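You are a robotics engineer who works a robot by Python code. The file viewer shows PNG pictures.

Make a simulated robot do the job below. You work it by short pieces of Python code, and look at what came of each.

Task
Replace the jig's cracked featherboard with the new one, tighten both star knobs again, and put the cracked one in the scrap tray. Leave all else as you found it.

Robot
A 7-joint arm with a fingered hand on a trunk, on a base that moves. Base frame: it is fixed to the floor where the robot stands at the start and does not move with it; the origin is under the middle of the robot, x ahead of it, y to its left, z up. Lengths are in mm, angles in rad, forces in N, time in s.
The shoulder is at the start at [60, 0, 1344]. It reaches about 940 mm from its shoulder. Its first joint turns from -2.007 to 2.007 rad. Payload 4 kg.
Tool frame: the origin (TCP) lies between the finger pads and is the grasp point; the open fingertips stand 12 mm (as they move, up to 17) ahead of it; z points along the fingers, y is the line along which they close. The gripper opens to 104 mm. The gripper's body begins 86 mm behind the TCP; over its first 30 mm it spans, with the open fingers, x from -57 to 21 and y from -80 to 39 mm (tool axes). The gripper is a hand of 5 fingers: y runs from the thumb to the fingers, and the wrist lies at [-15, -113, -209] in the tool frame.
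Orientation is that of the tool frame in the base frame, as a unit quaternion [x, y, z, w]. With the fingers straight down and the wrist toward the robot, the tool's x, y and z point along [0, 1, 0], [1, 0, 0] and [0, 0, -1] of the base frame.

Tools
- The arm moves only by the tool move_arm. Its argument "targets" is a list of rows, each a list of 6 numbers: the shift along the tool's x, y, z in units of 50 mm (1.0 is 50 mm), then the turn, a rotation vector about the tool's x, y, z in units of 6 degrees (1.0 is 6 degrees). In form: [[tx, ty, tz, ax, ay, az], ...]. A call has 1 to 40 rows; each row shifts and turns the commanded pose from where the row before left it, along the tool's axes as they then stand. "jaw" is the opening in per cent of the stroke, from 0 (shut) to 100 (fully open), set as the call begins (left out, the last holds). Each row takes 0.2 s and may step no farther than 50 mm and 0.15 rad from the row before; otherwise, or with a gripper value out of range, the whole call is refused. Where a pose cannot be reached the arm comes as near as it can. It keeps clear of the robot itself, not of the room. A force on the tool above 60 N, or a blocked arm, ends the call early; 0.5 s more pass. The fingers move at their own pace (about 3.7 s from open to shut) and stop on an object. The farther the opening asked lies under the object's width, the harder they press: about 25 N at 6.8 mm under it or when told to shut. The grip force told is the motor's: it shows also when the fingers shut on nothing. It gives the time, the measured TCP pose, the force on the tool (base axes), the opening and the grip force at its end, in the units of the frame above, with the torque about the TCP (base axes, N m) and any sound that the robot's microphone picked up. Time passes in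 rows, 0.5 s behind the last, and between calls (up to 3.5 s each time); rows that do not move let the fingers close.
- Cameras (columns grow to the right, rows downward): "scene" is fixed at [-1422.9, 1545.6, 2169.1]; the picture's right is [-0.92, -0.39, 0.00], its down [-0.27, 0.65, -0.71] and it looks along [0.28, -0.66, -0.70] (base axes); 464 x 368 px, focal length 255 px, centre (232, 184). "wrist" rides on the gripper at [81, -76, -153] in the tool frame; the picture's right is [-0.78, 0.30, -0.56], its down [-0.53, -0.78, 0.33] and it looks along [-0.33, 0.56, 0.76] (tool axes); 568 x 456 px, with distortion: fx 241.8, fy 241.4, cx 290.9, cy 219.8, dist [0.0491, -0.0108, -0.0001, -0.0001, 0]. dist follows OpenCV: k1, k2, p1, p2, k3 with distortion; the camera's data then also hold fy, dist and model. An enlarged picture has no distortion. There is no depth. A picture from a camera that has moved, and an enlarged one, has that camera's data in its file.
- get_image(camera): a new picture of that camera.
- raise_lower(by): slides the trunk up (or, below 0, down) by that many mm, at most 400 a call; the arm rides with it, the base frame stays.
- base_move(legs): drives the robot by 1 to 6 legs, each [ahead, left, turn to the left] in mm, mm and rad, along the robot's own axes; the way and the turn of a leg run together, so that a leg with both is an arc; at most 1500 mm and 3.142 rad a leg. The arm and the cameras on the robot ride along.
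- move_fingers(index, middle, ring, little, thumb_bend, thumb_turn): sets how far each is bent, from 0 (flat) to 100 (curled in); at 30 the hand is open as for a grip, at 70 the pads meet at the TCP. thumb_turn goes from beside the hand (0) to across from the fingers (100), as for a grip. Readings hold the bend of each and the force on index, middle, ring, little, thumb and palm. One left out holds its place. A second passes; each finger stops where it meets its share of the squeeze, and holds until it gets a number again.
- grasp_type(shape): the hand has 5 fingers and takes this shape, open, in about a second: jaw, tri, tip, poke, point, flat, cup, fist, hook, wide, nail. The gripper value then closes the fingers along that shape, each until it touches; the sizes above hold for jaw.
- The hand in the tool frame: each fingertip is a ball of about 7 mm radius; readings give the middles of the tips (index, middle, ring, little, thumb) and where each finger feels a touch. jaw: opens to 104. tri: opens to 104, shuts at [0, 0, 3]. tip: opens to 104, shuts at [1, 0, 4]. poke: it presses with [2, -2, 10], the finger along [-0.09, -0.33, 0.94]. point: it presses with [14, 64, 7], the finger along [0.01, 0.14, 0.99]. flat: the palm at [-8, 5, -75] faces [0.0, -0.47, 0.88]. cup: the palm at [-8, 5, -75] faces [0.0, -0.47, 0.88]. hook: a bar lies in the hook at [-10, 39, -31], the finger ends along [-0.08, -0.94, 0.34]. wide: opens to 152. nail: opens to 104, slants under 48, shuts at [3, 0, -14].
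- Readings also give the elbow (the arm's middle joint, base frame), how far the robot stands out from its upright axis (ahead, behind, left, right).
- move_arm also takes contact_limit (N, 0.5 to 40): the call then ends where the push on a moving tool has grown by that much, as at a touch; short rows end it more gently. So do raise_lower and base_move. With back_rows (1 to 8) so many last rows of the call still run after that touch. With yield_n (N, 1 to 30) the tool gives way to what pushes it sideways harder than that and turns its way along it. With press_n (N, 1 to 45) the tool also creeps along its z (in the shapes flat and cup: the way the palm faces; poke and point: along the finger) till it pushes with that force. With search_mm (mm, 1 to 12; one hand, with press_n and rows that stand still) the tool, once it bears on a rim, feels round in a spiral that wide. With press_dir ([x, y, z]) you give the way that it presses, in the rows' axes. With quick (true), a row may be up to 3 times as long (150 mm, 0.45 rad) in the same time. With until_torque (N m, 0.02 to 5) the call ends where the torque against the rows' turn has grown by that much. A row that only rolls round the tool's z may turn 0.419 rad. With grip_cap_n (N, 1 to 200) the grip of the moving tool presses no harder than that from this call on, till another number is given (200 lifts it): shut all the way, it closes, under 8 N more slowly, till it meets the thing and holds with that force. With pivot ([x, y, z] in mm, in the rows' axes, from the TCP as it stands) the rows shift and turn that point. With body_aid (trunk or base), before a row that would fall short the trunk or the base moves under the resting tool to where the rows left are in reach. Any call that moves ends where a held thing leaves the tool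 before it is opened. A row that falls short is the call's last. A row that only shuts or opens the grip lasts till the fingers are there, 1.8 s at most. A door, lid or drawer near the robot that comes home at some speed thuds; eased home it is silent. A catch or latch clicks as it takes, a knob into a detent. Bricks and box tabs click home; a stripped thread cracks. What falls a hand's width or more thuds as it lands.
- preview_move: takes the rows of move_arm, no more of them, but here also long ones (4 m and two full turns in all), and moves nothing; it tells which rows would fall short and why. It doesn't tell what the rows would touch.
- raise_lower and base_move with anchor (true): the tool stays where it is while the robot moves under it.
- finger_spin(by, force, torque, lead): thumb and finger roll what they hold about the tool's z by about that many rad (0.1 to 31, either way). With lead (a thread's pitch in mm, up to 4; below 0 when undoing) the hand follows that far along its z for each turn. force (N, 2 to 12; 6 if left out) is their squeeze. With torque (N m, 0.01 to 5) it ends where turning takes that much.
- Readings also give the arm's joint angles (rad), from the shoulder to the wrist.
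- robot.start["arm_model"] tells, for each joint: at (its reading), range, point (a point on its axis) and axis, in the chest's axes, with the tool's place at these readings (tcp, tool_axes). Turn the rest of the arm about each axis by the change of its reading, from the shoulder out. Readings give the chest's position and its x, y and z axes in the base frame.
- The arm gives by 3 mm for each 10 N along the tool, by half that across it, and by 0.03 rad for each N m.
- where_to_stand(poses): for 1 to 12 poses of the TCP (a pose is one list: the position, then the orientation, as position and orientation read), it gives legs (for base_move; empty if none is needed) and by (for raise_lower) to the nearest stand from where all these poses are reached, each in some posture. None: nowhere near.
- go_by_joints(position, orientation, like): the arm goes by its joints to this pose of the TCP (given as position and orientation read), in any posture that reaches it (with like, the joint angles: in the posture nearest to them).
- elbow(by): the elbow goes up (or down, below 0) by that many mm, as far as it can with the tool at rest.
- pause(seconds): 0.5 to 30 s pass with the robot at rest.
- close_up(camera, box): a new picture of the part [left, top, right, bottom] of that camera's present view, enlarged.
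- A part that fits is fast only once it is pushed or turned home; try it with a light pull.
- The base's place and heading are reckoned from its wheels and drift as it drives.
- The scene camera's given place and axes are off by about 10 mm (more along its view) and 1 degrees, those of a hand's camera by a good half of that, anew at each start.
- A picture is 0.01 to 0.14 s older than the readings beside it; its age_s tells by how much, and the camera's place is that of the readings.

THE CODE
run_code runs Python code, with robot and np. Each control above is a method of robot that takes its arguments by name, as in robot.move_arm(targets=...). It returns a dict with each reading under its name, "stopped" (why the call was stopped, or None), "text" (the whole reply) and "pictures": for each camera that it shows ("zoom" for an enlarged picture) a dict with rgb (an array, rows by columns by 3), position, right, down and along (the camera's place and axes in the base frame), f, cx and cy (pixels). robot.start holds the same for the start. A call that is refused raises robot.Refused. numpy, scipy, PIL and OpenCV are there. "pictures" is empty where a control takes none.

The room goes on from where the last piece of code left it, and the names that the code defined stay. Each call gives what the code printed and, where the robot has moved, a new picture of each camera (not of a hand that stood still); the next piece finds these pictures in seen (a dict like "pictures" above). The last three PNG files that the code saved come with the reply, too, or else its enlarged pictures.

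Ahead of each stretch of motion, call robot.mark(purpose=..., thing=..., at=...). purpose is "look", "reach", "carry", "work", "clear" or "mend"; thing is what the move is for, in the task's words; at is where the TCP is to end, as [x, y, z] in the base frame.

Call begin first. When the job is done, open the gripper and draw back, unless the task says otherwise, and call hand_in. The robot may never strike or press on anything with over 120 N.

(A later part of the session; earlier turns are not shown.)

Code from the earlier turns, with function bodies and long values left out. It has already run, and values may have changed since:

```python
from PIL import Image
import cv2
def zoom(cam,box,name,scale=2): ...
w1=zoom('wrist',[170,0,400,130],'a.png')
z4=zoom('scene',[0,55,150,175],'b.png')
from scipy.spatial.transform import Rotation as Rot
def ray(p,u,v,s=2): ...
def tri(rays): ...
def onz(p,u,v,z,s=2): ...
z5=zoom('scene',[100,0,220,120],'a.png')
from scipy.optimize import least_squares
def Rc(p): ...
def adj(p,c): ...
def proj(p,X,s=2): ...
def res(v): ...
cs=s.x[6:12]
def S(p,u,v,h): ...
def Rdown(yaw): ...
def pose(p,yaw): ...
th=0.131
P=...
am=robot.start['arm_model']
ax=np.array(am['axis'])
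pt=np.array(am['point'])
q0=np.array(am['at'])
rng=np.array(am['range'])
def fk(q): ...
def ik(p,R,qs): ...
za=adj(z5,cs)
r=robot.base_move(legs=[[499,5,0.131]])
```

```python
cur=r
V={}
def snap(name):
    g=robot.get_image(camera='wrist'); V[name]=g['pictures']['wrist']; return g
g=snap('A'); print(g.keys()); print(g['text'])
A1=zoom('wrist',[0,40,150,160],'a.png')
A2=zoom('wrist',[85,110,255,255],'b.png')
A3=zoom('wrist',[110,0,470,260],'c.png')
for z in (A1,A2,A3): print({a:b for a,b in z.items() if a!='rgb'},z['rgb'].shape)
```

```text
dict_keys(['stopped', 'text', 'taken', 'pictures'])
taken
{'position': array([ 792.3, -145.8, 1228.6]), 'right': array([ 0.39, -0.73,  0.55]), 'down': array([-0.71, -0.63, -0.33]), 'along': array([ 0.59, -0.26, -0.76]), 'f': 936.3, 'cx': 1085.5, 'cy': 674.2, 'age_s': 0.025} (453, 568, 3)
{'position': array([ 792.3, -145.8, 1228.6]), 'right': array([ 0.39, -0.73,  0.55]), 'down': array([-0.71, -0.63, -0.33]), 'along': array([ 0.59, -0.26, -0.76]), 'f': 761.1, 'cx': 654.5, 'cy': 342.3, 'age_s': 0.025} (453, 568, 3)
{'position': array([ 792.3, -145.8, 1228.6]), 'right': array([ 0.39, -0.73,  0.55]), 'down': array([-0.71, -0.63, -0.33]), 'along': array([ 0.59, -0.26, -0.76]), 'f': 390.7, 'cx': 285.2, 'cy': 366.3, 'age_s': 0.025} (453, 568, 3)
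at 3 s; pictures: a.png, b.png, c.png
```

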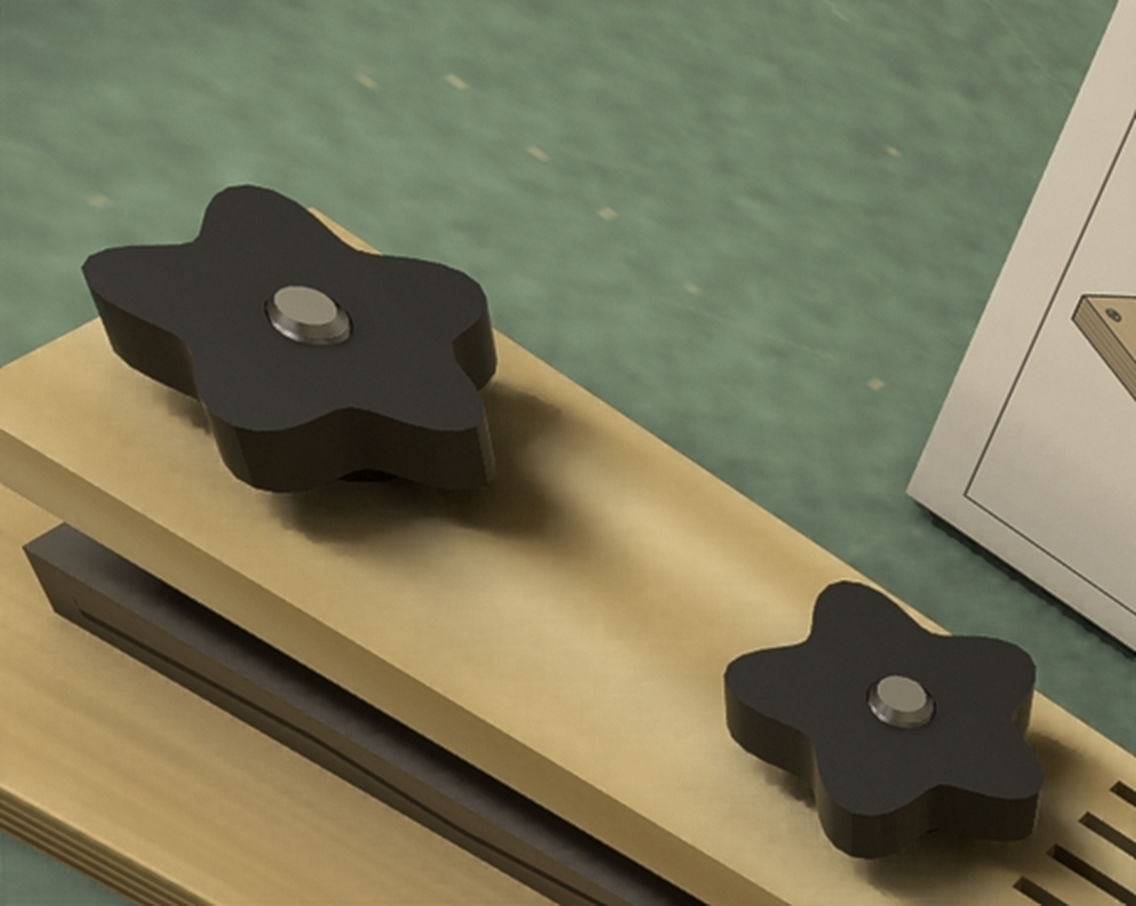

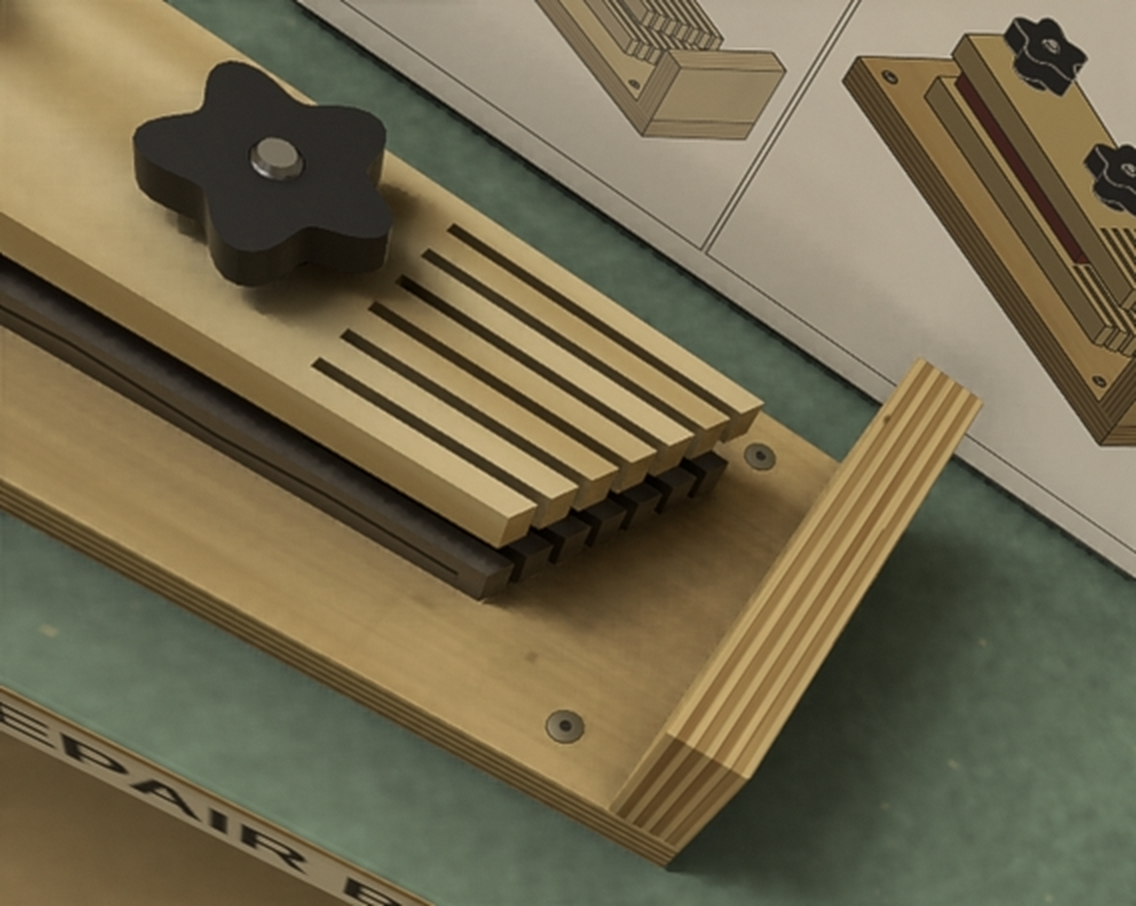

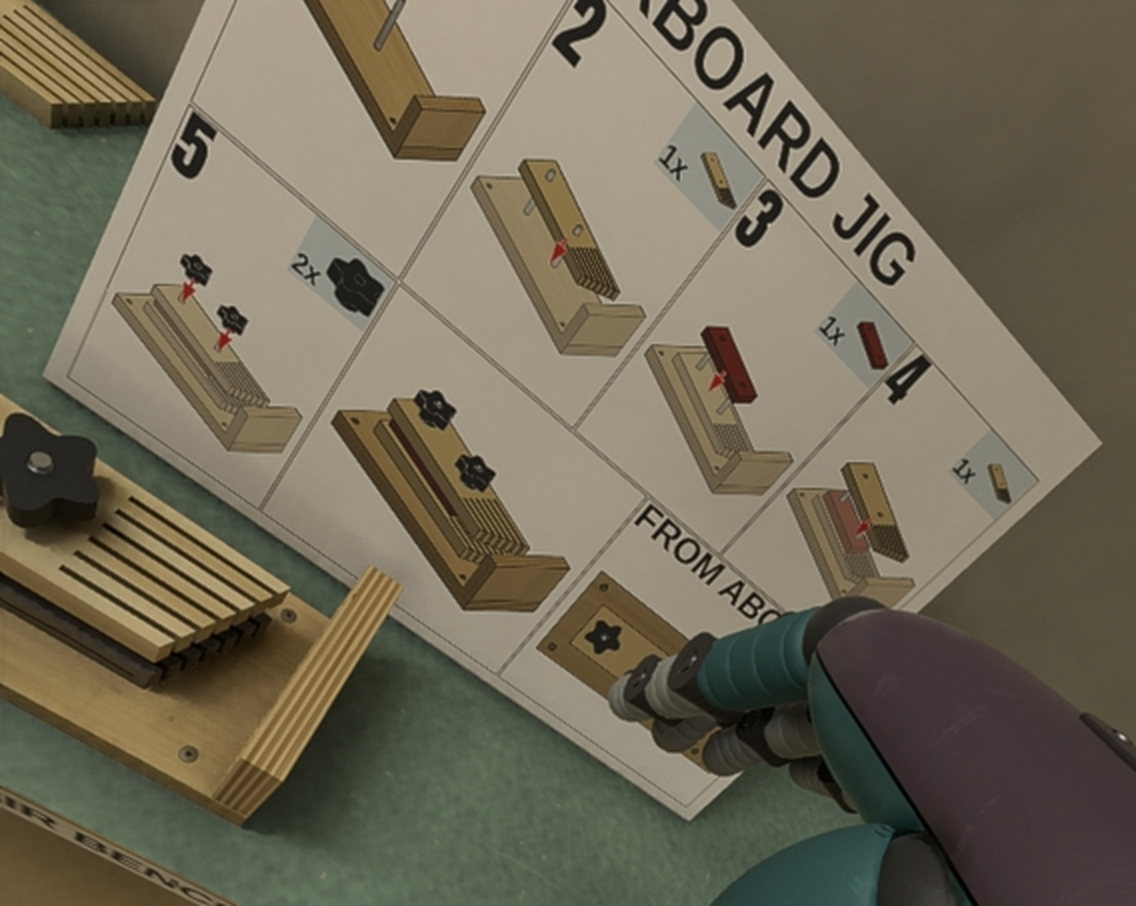

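```python
print('screw',tri([ray(w1,431,248),ray(A2,565,726)]))
print('screw2',tri([ray(w1,475,174),ray(A2,760,456)]))
print('jigc',tri([ray(w1,470,340),ray(A2,668,869)]))
print('tb',tri([ray(w1,431,99),ray(A2,508,517)]))
print('tb2',tri([ray(w1,503,93),ray(A2,764,403)]))
print('card',tri([ray(w1,840,483),ray(A3,691,820)]))
print('fence',tri([ray(w1,545,203),ray(A2,750,779)]))
for z in (940,950,960): print(onz(A1,305,305,z),onz(A1,902,693,z))
print(r['position'],r['orientation'],type(r['position']))
def Rof(r): return Rot.from_quat(r['orientation']).as_matrix()
def rows_to(wps,p0,R0,step=40,rstep=0.13):
    # wps: list of (pos,R[,step]); straight pieces between them
    rows=[];p=np.array(p0,float);R=R0
    for w in wps:
        p1=np.array(w[0],float);R1=w[1] if w[1] is not None else R;st=w[2] if len(w)>2 else step
        rv=Rot.from_matrix(R.T@R1).as_rotvec()
        n=max(1,int(np.ceil(np.linalg.norm(p1-p)/st-1e-6)),int(np.ceil(np.linalg.norm(rv)/rstep-1e-6)))
        d=(p1-p)/n
        for i in range(n):
            rows.append([float(a) for a in np.r_[R.T@d/50,rv/n/np.radians(6)]])
            R=R@Rot.from_rotvec(rv/n).as_matrix()
        p=p1
    return rows
def brief(r):
    ks=['stopped','clock','position','orientation','ft_force','wrist_torque','width','grip_force','finger forces','fingertips','joint angles']
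    skip=('clock','position','orientation','ft_force','wrist_torque','width','grip_force','shape','bend','finger forces','fingertips','joint angles','elbow','trunk travel','robot x','stands out','chest ')
    print({k:r.get(k) for k in ks})
    for l in r['text'].split('\n'):
        if not l.startswith(skip): print('  >>',l)
```

```text
screw (array([ 920.22, -117.78,  877.65]), [1.06, 1.06])
screw2 (array([1006.21, -107.35,  876.94]), [1.11, 1.11])
jigc (array([ 912.98, -154.62,  860.77]), [1.23, 1.23])
tb (array([931.22, -87.24, 922.95]), [0.46, 0.46])
tb2 (array([ 990.08, -104.74,  922.16]), [1.3, 1.3])
card (array([1082.37, -370.67,  865.08]), [1.42, 1.42])
fence (array([ 911.92, -153.76,  935.37]), [1.23, 1.23])
[944.18  63.18 940.  ] [954.06 -17.43 940.  ]
[938.92  55.94 950.  ] [948.45 -21.88 950.  ]
[933.66  48.7  960.  ] [942.85 -26.33 960.  ]
[879.7, -216.4, 1076.2] [0.662, 0.75, -0.001, -0.002] <class 'list'>
at 3 s; pictures: none, as the robot has not moved
```

```python
for c,L in [((309,316),[(84,266),(238,185),(478,287),(480,423),(238,428),(192,243),(365,253),(454,350),(352,408),(187,347)]),((901,703),[(726,672),(838,581),(1026,650),(1036,794),(852,814),(808,638),(940,634),(1023,730),(935,787),(812,738)])]:
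    C=onz(A1,*c,943)
    print(C,[(round(np.linalg.norm(onz(A1,*l,943)-C),1),round(np.degrees(np.arctan2(*(onz(A1,*l,943)-C)[[1,0]])))) for l in L])
def ortho(p,z,x0,x1,y0,y1,k=4):
    # top view: up=+x, left=+y
    xs=x1-(np.arange(int((x1-x0)*k))+.5)/k; ys=y1-(np.arange(int((y1-y0)*k))+.5)/k
    Y,X=np.meshgrid(ys,xs);uv=proj(p,np.c_[X.ravel(),Y.ravel(),np.full(X.size,z)],1)-0.5
    return cv2.remap(p['rgb'],uv[:,0].reshape(X.shape).astype('f4'),uv[:,1].reshape(X.shape).astype('f4'),cv2.INTER_CUBIC)
Image.fromarray(ortho(V['A'],862,780,1300,-480,350,1.3)).save('a.png')
```

```text
[941.66  59.54 943.  ] [(np.float64(20.7), 133), (np.float64(20.6), 64), (np.float64(20.4), -13), (np.float64(21.0), -82), (np.float64(21.3), -154), (np.float64(13.7), 99), (np.float64(13.8), 21), (np.float64(14.5), -49), (np.float64(14.4), -119), (np.float64(14.5), 173)]
[950.94 -19.84 943.  ] [(np.float64(20.6), 131), (np.float64(21.0), 63), (np.float64(21.2), -9), (np.float64(20.9), -84), (np.float64(21.1), -155), (np.float64(14.1), 94), (np.float64(14.5), 21), (np.float64(15.5), -53), (np.float64(14.2), -122), (np.float64(13.7), 170)]
at 3 s; pictures: a.png
```

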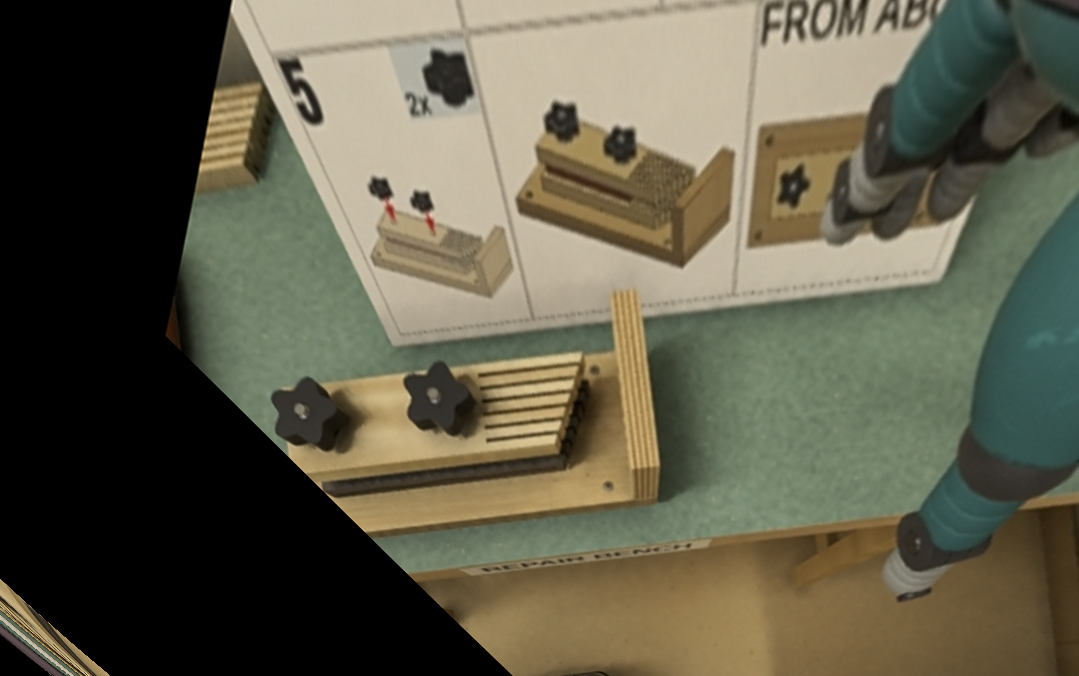

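```python
robot.mark(purpose='reach',thing='star knob nearer the fence',at=[951,-20,941])
r=robot.grasp_type(shape='tip'); brief(r)
def go(wps,step=40,pad=0,**kw):
    global cur
    rows=rows_to(wps,cur['position'],Rof(cur),step)+[[0]*6]*pad
    cur=robot.move_arm(targets=rows,**kw); brief(cur); return cur
cur=r
go([([935,-60,1030],Rdown(0.124))],jaw=62)
RD={}
def snap(name):
    g=robot.get_image(camera='wrist'); V[name]=g['pictures']['wrist']; RD[name]={k:v for k,v in cur.items() if k!='pictures'}; return V[name]
def zoomat(X,half,name,base=None):
    p=base or robot.get_image(camera='wrist')['pictures']['wrist']
    u,v=proj(p,np.array(X,float),1)
    l=int(np.clip(u-half*1.25,0,568-2.5*half));t=int(np.clip(v-half,0,456-2*half))
    return zoom('wrist',[l,t,int(l+2.5*half),int(t+2*half)],name)
snap('B')
B1=zoomat([946,25,935],70,'a.png',V['B'])
B2=zoomat([950,-80,910],65,'b.png',V['B'])
```

```text
{'stopped': None, 'clock': 3.7, 'position': [878.1, -216.0, 1077.5], 'orientation': [0.662, 0.749, 0.001, -0.001], 'ft_force': [-1.0, -0.1, 0.1], 'wrist_torque': [-0.01, 0.01, 0.0], 'width': 103.4, 'grip_force': 0.0, 'finger forces': [0.0, 0.1, 0.0, 0.0, 0.1, 0.1], 'fingertips': [[0.7, 58.7, 2.0], [-9.3, -2.7, -42.1], [-24.4, -7.6, -49.9], [-36.1, -9.0, -54.7], [0.1, -58.3, 1.7]], 'joint angles': [1.541, 0.801, 0.565, 2.051, 1.077, 0.222, -2.218]}
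{'stopped': None, 'clock': 5.3, 'position': [936.7, -63.3, 1029.8], 'orientation': [0.662, 0.749, 0.0, -0.001], 'ft_force': [0.1, 0.4, -0.1], 'wrist_torque': [0.0, 0.0, 0.01], 'width': 68.1, 'grip_force': 0.1, 'finger forces': [0.0, 0.1, 0.0, 0.1, 0.0, 0.1], 'fingertips': [[0.2, 39.1, 4.1], [-9.0, -3.4, -46.6], [-24.5, -7.6, -54.8], [-37.0, -6.9, -62.0], [-0.1, -40.8, 3.2]], 'joint angles': [1.564, 1.388, 1.084, 2.19, 0.794, -0.618, -2.08]}
  >> joints allow a turn about the tool's z of: [5.76, -3.665]
at 5 s; pictures: scene, wrist, a.png, b.png
```

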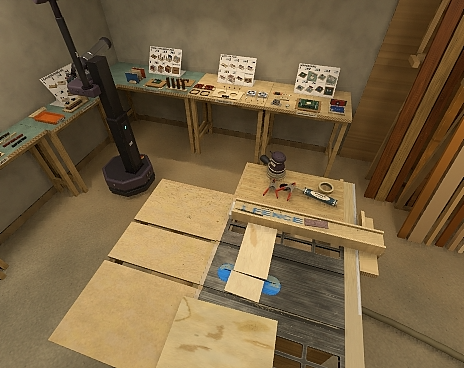

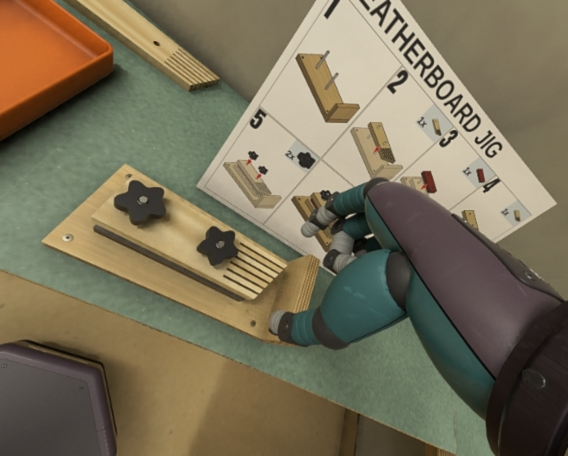

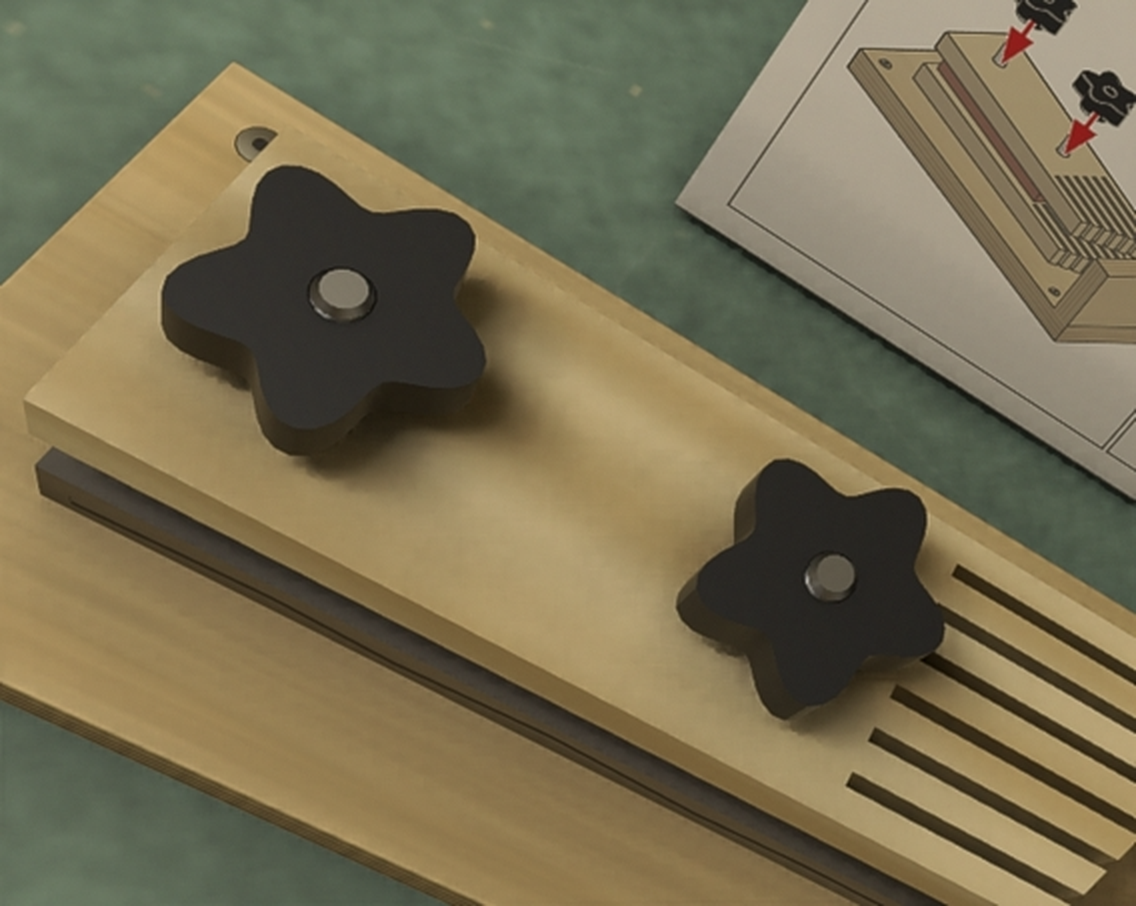

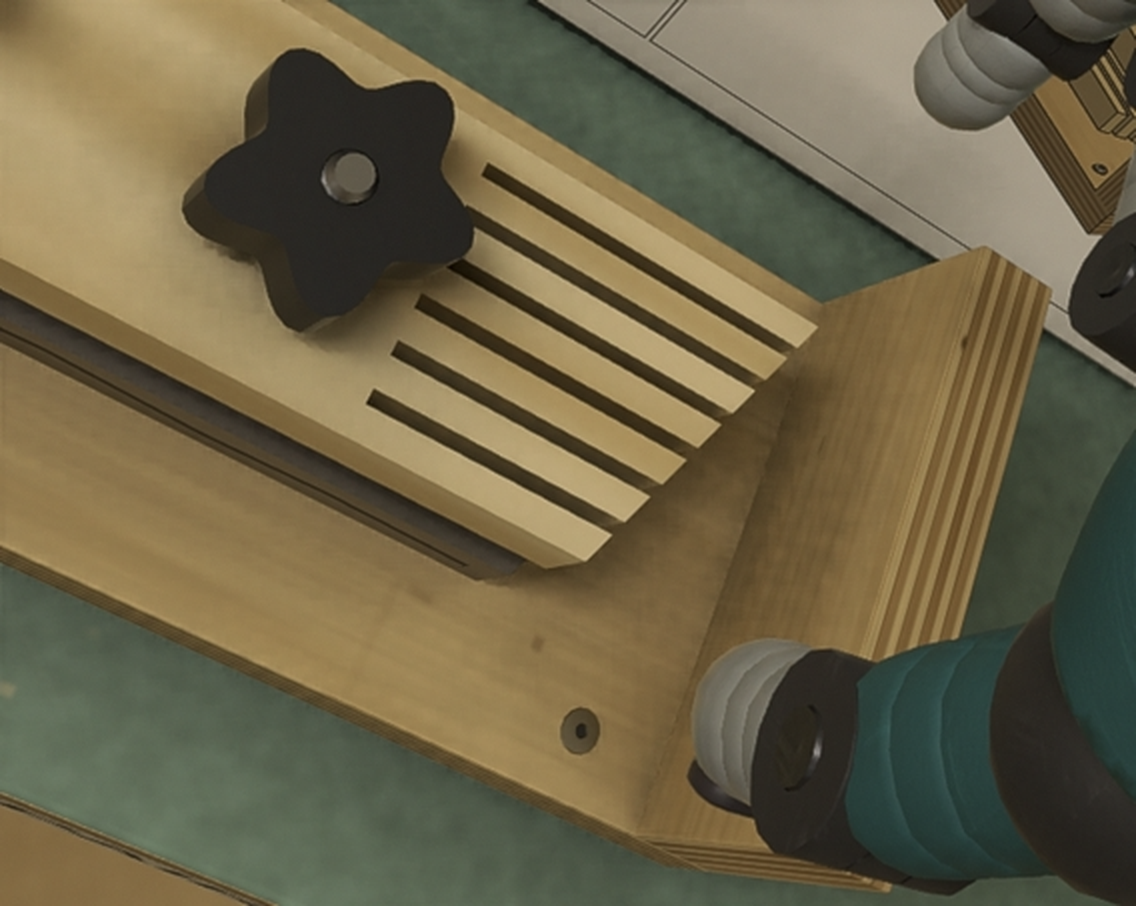

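```python
for rr in (robot.start,cur):
    p=rr['pictures']['wrist'];R=Rof(rr)
    print(R.T@(p['position']-rr['position']),np.round(R.T@Rc(p),4).T.tolist())
print(cur['text'])
print(cur['pictures']['wrist']['position'],V['B']['position'],B1['position'],B2['position'],seen['wrist']['position'])
B3=zoom('wrist',[255,205,365,355],'a.png')
B4=zoom('wrist',[70,0,240,110],'b.png')
B5=zoom('wrist',[30,150,170,270],'c.png')
print(B3['position'])
```

```text
[  80.8  -77.5 -152.8] [[-0.7765, 0.2975, -0.5554], [-0.5349, -0.7772, 0.3315], [-0.333, 0.5545, 0.7627]]
Traceback (most recent call last):
  File "code14", line 3, in <module>
    p=rr['pictures']['wrist'];R=Rof(rr)
      ~~~~~~~~~~~~~~^^^^^^^^^
KeyError: 'wrist'
at 5 s; pictures: none, as the robot has not moved
```

```python
p=V['B'];R=Rof(cur)
print(R.T@(p['position']-cur['position']),np.round(R.T@Rc(p),4).T.tolist())
print(cur['text'])
print(V['B']['position'],B1['position'],B2['position'],seen['wrist']['position'])
B3=zoom('wrist',[255,205,365,355],'a.png')
B4=zoom('wrist',[70,0,240,110],'b.png')
B5=zoom('wrist',[30,150,170,270],'c.png')
print(B3['position'],B3['along'].tolist(),B1['along'].tolist(),V['B']['along'].tolist())
```

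```text
[  83.07  -76.   -152.48] [[-0.7759, 0.2989, -0.5555], [-0.5365, -0.7759, 0.3319], [-0.3318, 0.5556, 0.7624]]
clock: 5.3
position: [936.7, -63.3, 1029.8]
orientation: [0.662, 0.749, 0.0, -0.001]
ft_force: [0.1, 0.4, -0.1]
wrist_torque: [0.0, 0.0, 0.01]
width: 68.1
grip_force: 0.1
shape: tip
bend: [45.0, 93.0, 95.0, 96.0, 43.0, 100.0]
finger forces: [0.0, 0.1, 0.0, 0.1, 0.0, 0.1]
fingertips: [[0.2, 39.1, 4.1], [-9.0, -3.4, -46.6], [-24.5, -7.6, -54.8], [-37.0, -6.9, -62.0], [-0.1, -40.8, 3.2]]
joint angles: [1.564, 1.388, 1.084, 2.19, 0.794, -0.618, -2.08]
elbow: [599.6, -297.6, 1407.4]
joints allow a turn about the tool's z of: [5.76, -3.665]
trunk travel left (down, up): [-924.0, 66.0]
robot x, y, heading: [494.4, 36.2, 0.121]
stands out: [483.0, 276.0, 276.0, 421.0]
chest position: [496.0, 35.5, 1343.1]
chest axes: [[0.9923, 0.1241, -0.0007], [-0.1241, 0.9923, 0.0007], [0.0008, -0.0006, 1.0]]
[ 851.3    9.6 1182.5] [ 851.3    9.6 1182.5] [ 851.3    9.6 1182.5] [ 851.3    9.6 1182.5]
[ 851.3    9.6 1182.5] [0.591, -0.26, -0.7637] [0.591, -0.26, -0.7637] [0.591, -0.26, -0.7637]
at 5 s; pictures: a.png, b.png, c.png
```

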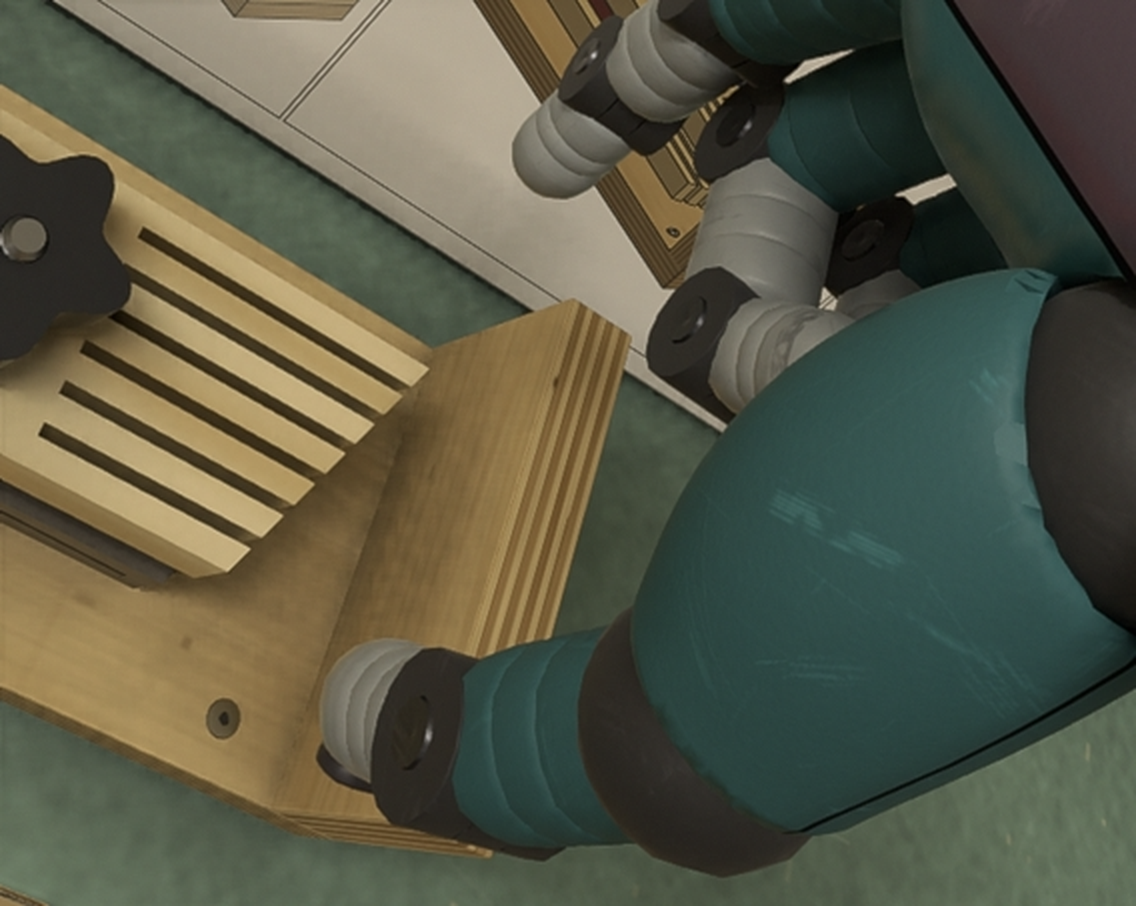

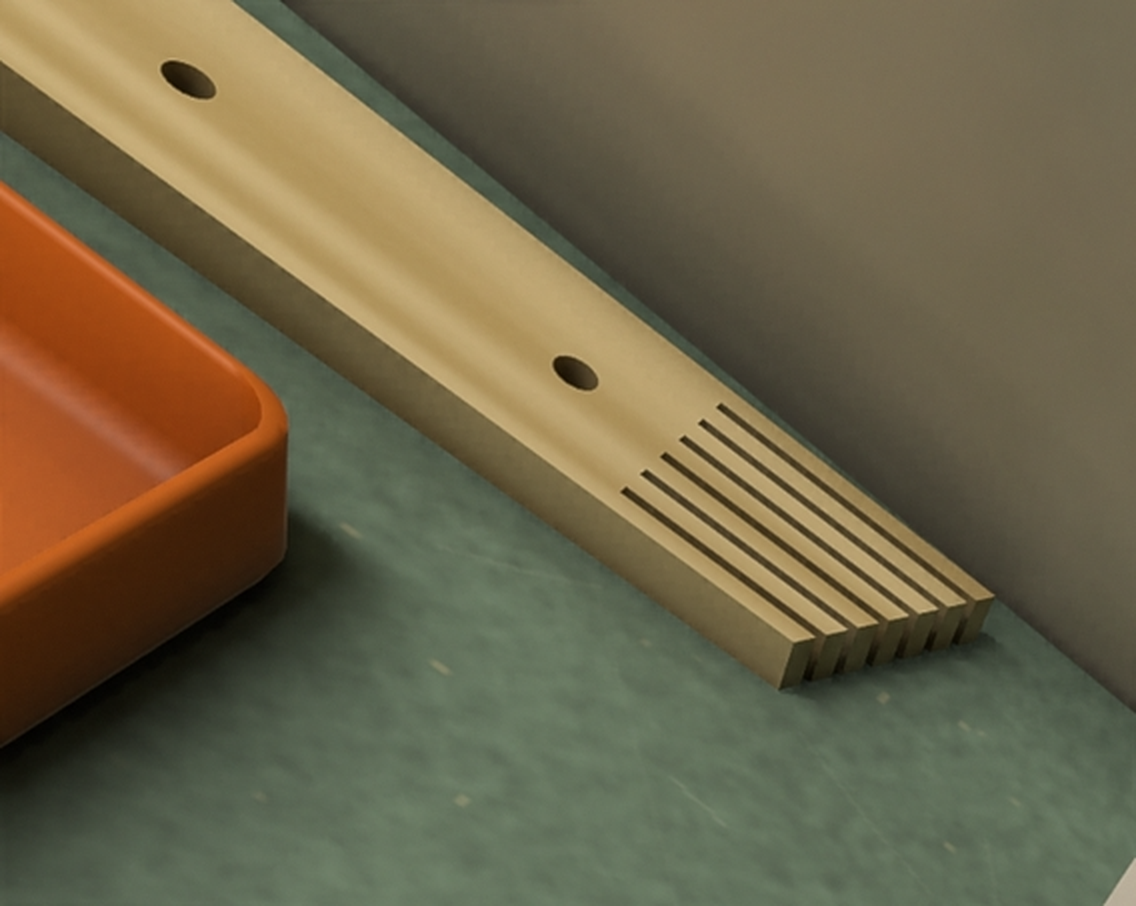

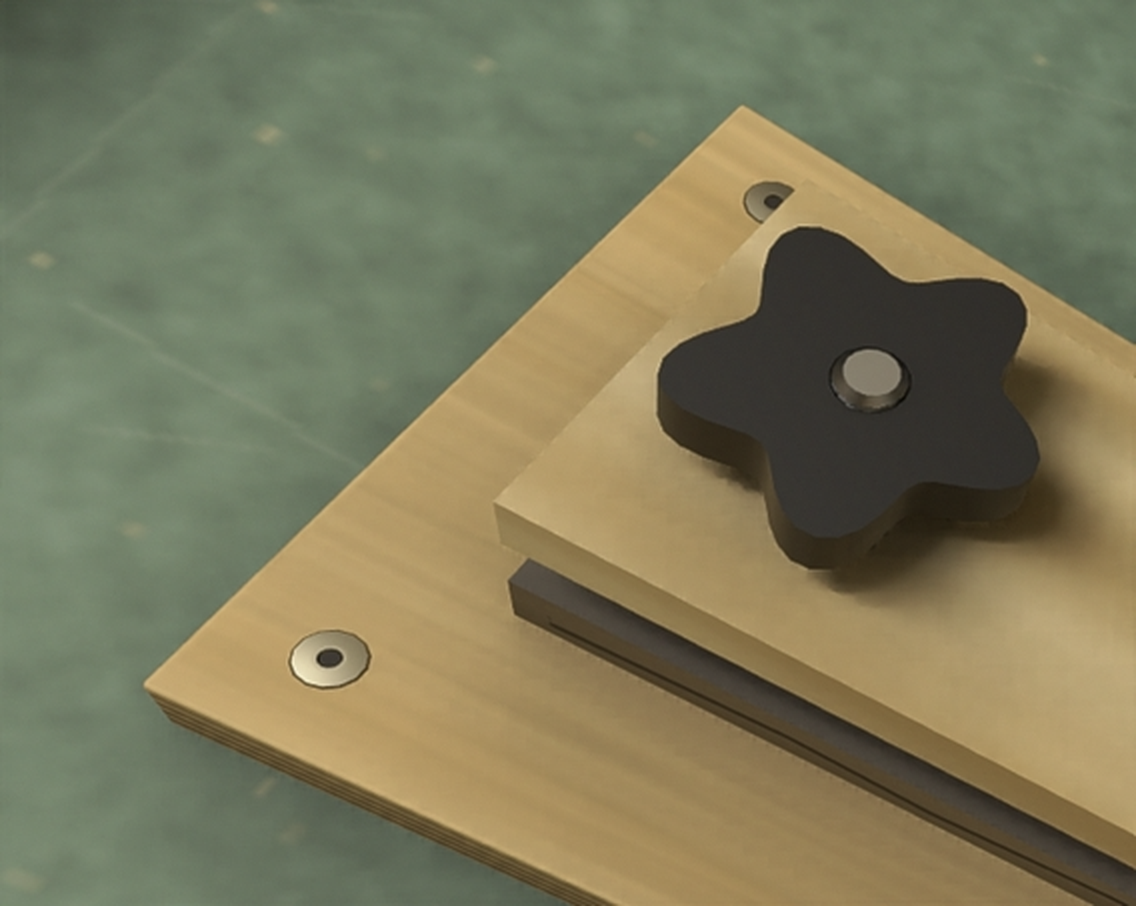

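```python
cmd_p=np.array([935.9,-61.2,1029.2]);cmd_R=Rdown(0.124)
CM={'A':(np.array([879.0,-217.2,1076.7]),Rdown(0.124)),'B':(cmd_p.copy(),cmd_R.copy())}
CT=np.array([81,-76,-153.])
U,_,Vt=np.linalg.svd(np.array([[-0.7762,0.2982,-0.5554],[-0.5357,-0.7766,0.3317],[-0.3324,0.5550,0.7626]]).T);RCT=U@Vt
def yawof(R): return float(np.arctan2(R[1,1],R[0,1]))
def go(wps,step=40,pad=0,**kw):
    global cur,cmd_p,cmd_R
    rows=rows_to(wps,cmd_p,cmd_R,step)+[[0]*6]*pad
    cur=robot.move_arm(targets=rows,**kw); brief(cur)
    for w in wps:
        cmd_p=np.array(w[0],float)
        if w[1] is not None: cmd_R=w[1]
    print('meas-cmd',np.array(cur['position'])-cmd_p,'rot mrad',Rot.from_matrix(Rof(cur)@cmd_R.T).as_rotvec()*1000)
    return cur
def snap(name):
    g=robot.get_image(camera='wrist'); p=V[name]=g['pictures']['wrist']; RD[name]={k:v for k,v in cur.items() if k!='pictures'}; CM[name]=(cmd_p.copy(),cmd_R.copy())
    R=Rc(p)@RCT.T; t=p['position']-R@CT
    print('cam tcp',t,'-cmd',t-cmd_p,'rot mrad',Rot.from_matrix(R@cmd_R.T).as_rotvec()*1000,'yaw',round(yawof(R),4))
    return p
wp=[([951,-22,980],Rdown(-0.82))]
print(robot.preview_move(targets=rows_to(wp+[([951,-22,941],None),([951,-22,941],Rdown(0.4))],cmd_p,cmd_R))['text'])
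go(wp)
snap('C')
C1=zoomat([946,25,935],85,'a.png',V['C'])
C2=zoom('wrist',[225,205,375,365],'b.png')
```

```text
every row is in reach
fingertips at the last pose, as now bent (base frame): [[985.0, -6.0, 937.0], [950.0, -30.0, 988.0], [953.0, -47.0, 996.0], [956.0, -58.0, 1003.0], [912.0, -37.0, 938.0]]
{'stopped': None, 'clock': 8.0, 'position': [950.1, -21.1, 981.0], 'orientation': [0.931, 0.366, -0.003, 0.002], 'ft_force': [0.1, 0.7, 0.3], 'wrist_torque': [0.0, 0.0, 0.01], 'width': 68.2, 'grip_force': 0.0, 'finger forces': [0.1, 0.1, 0.1, 0.1, 0.1, 0.0], 'fingertips': [[0.2, 39.1, 4.1], [-9.0, -3.4, -46.6], [-24.5, -7.6, -54.8], [-37.0, -6.9, -62.0], [-0.1, -40.8, 3.2]], 'joint angles': [1.223, 1.855, 1.192, 2.114, 0.525, -1.656, -1.196]}
  >> joints allow a turn about the tool's z of: [0.349, -4.712]
meas-cmd [-0.9  0.9  1. ] rot mrad [-5.92  4.11 -1.66]
cam tcp [950.34 -21.59 979.96] -cmd [-0.66  0.41 -0.04] rot mrad [-8.27  4.64  0.18] yaw -0.8198
at 8 s; pictures: scene, wrist, a.png, b.png
```

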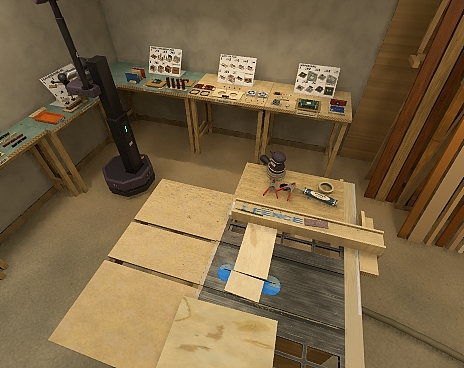

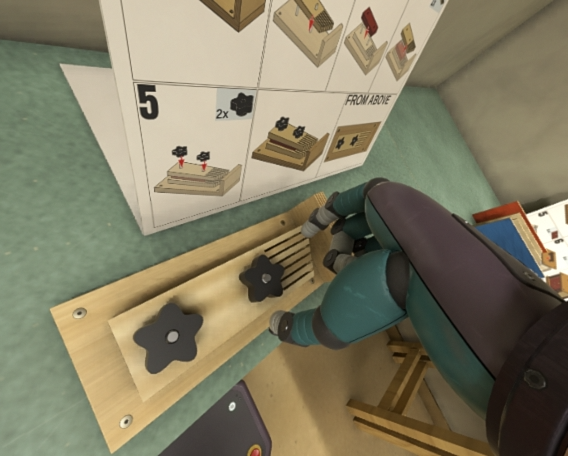

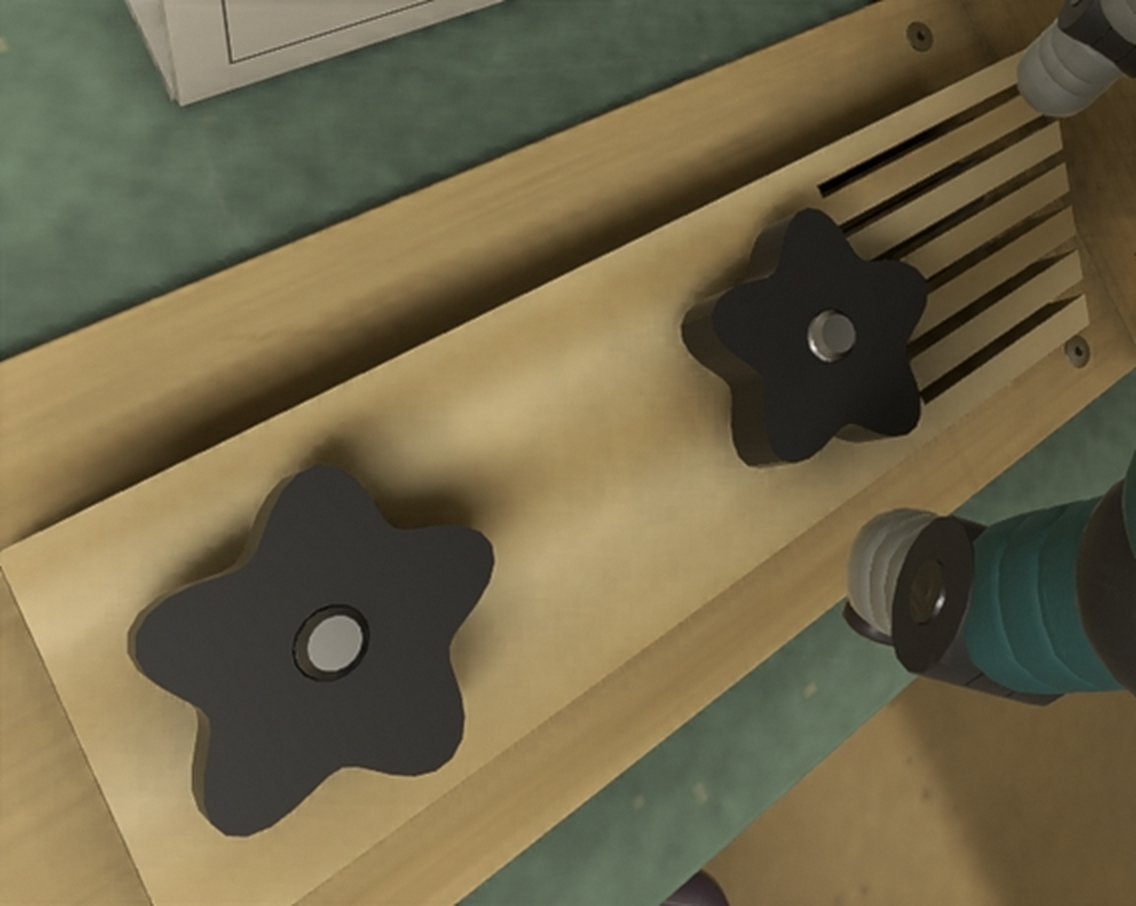

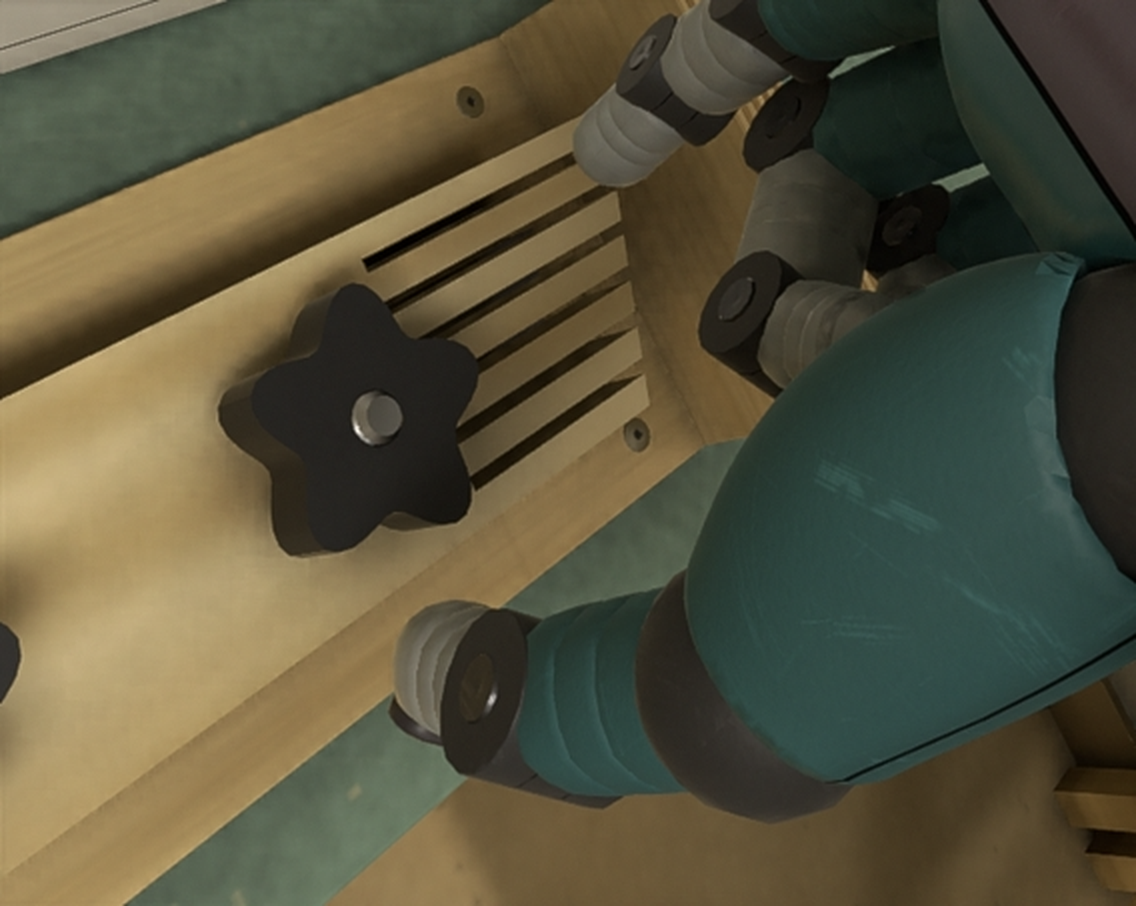

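```python
C3=zoom('wrist',[35,295,215,456],'a.png')
C4=zoom('wrist',[110,50,400,250],'b.png')
```

```text
at 8 s; pictures: a.png, b.png
```

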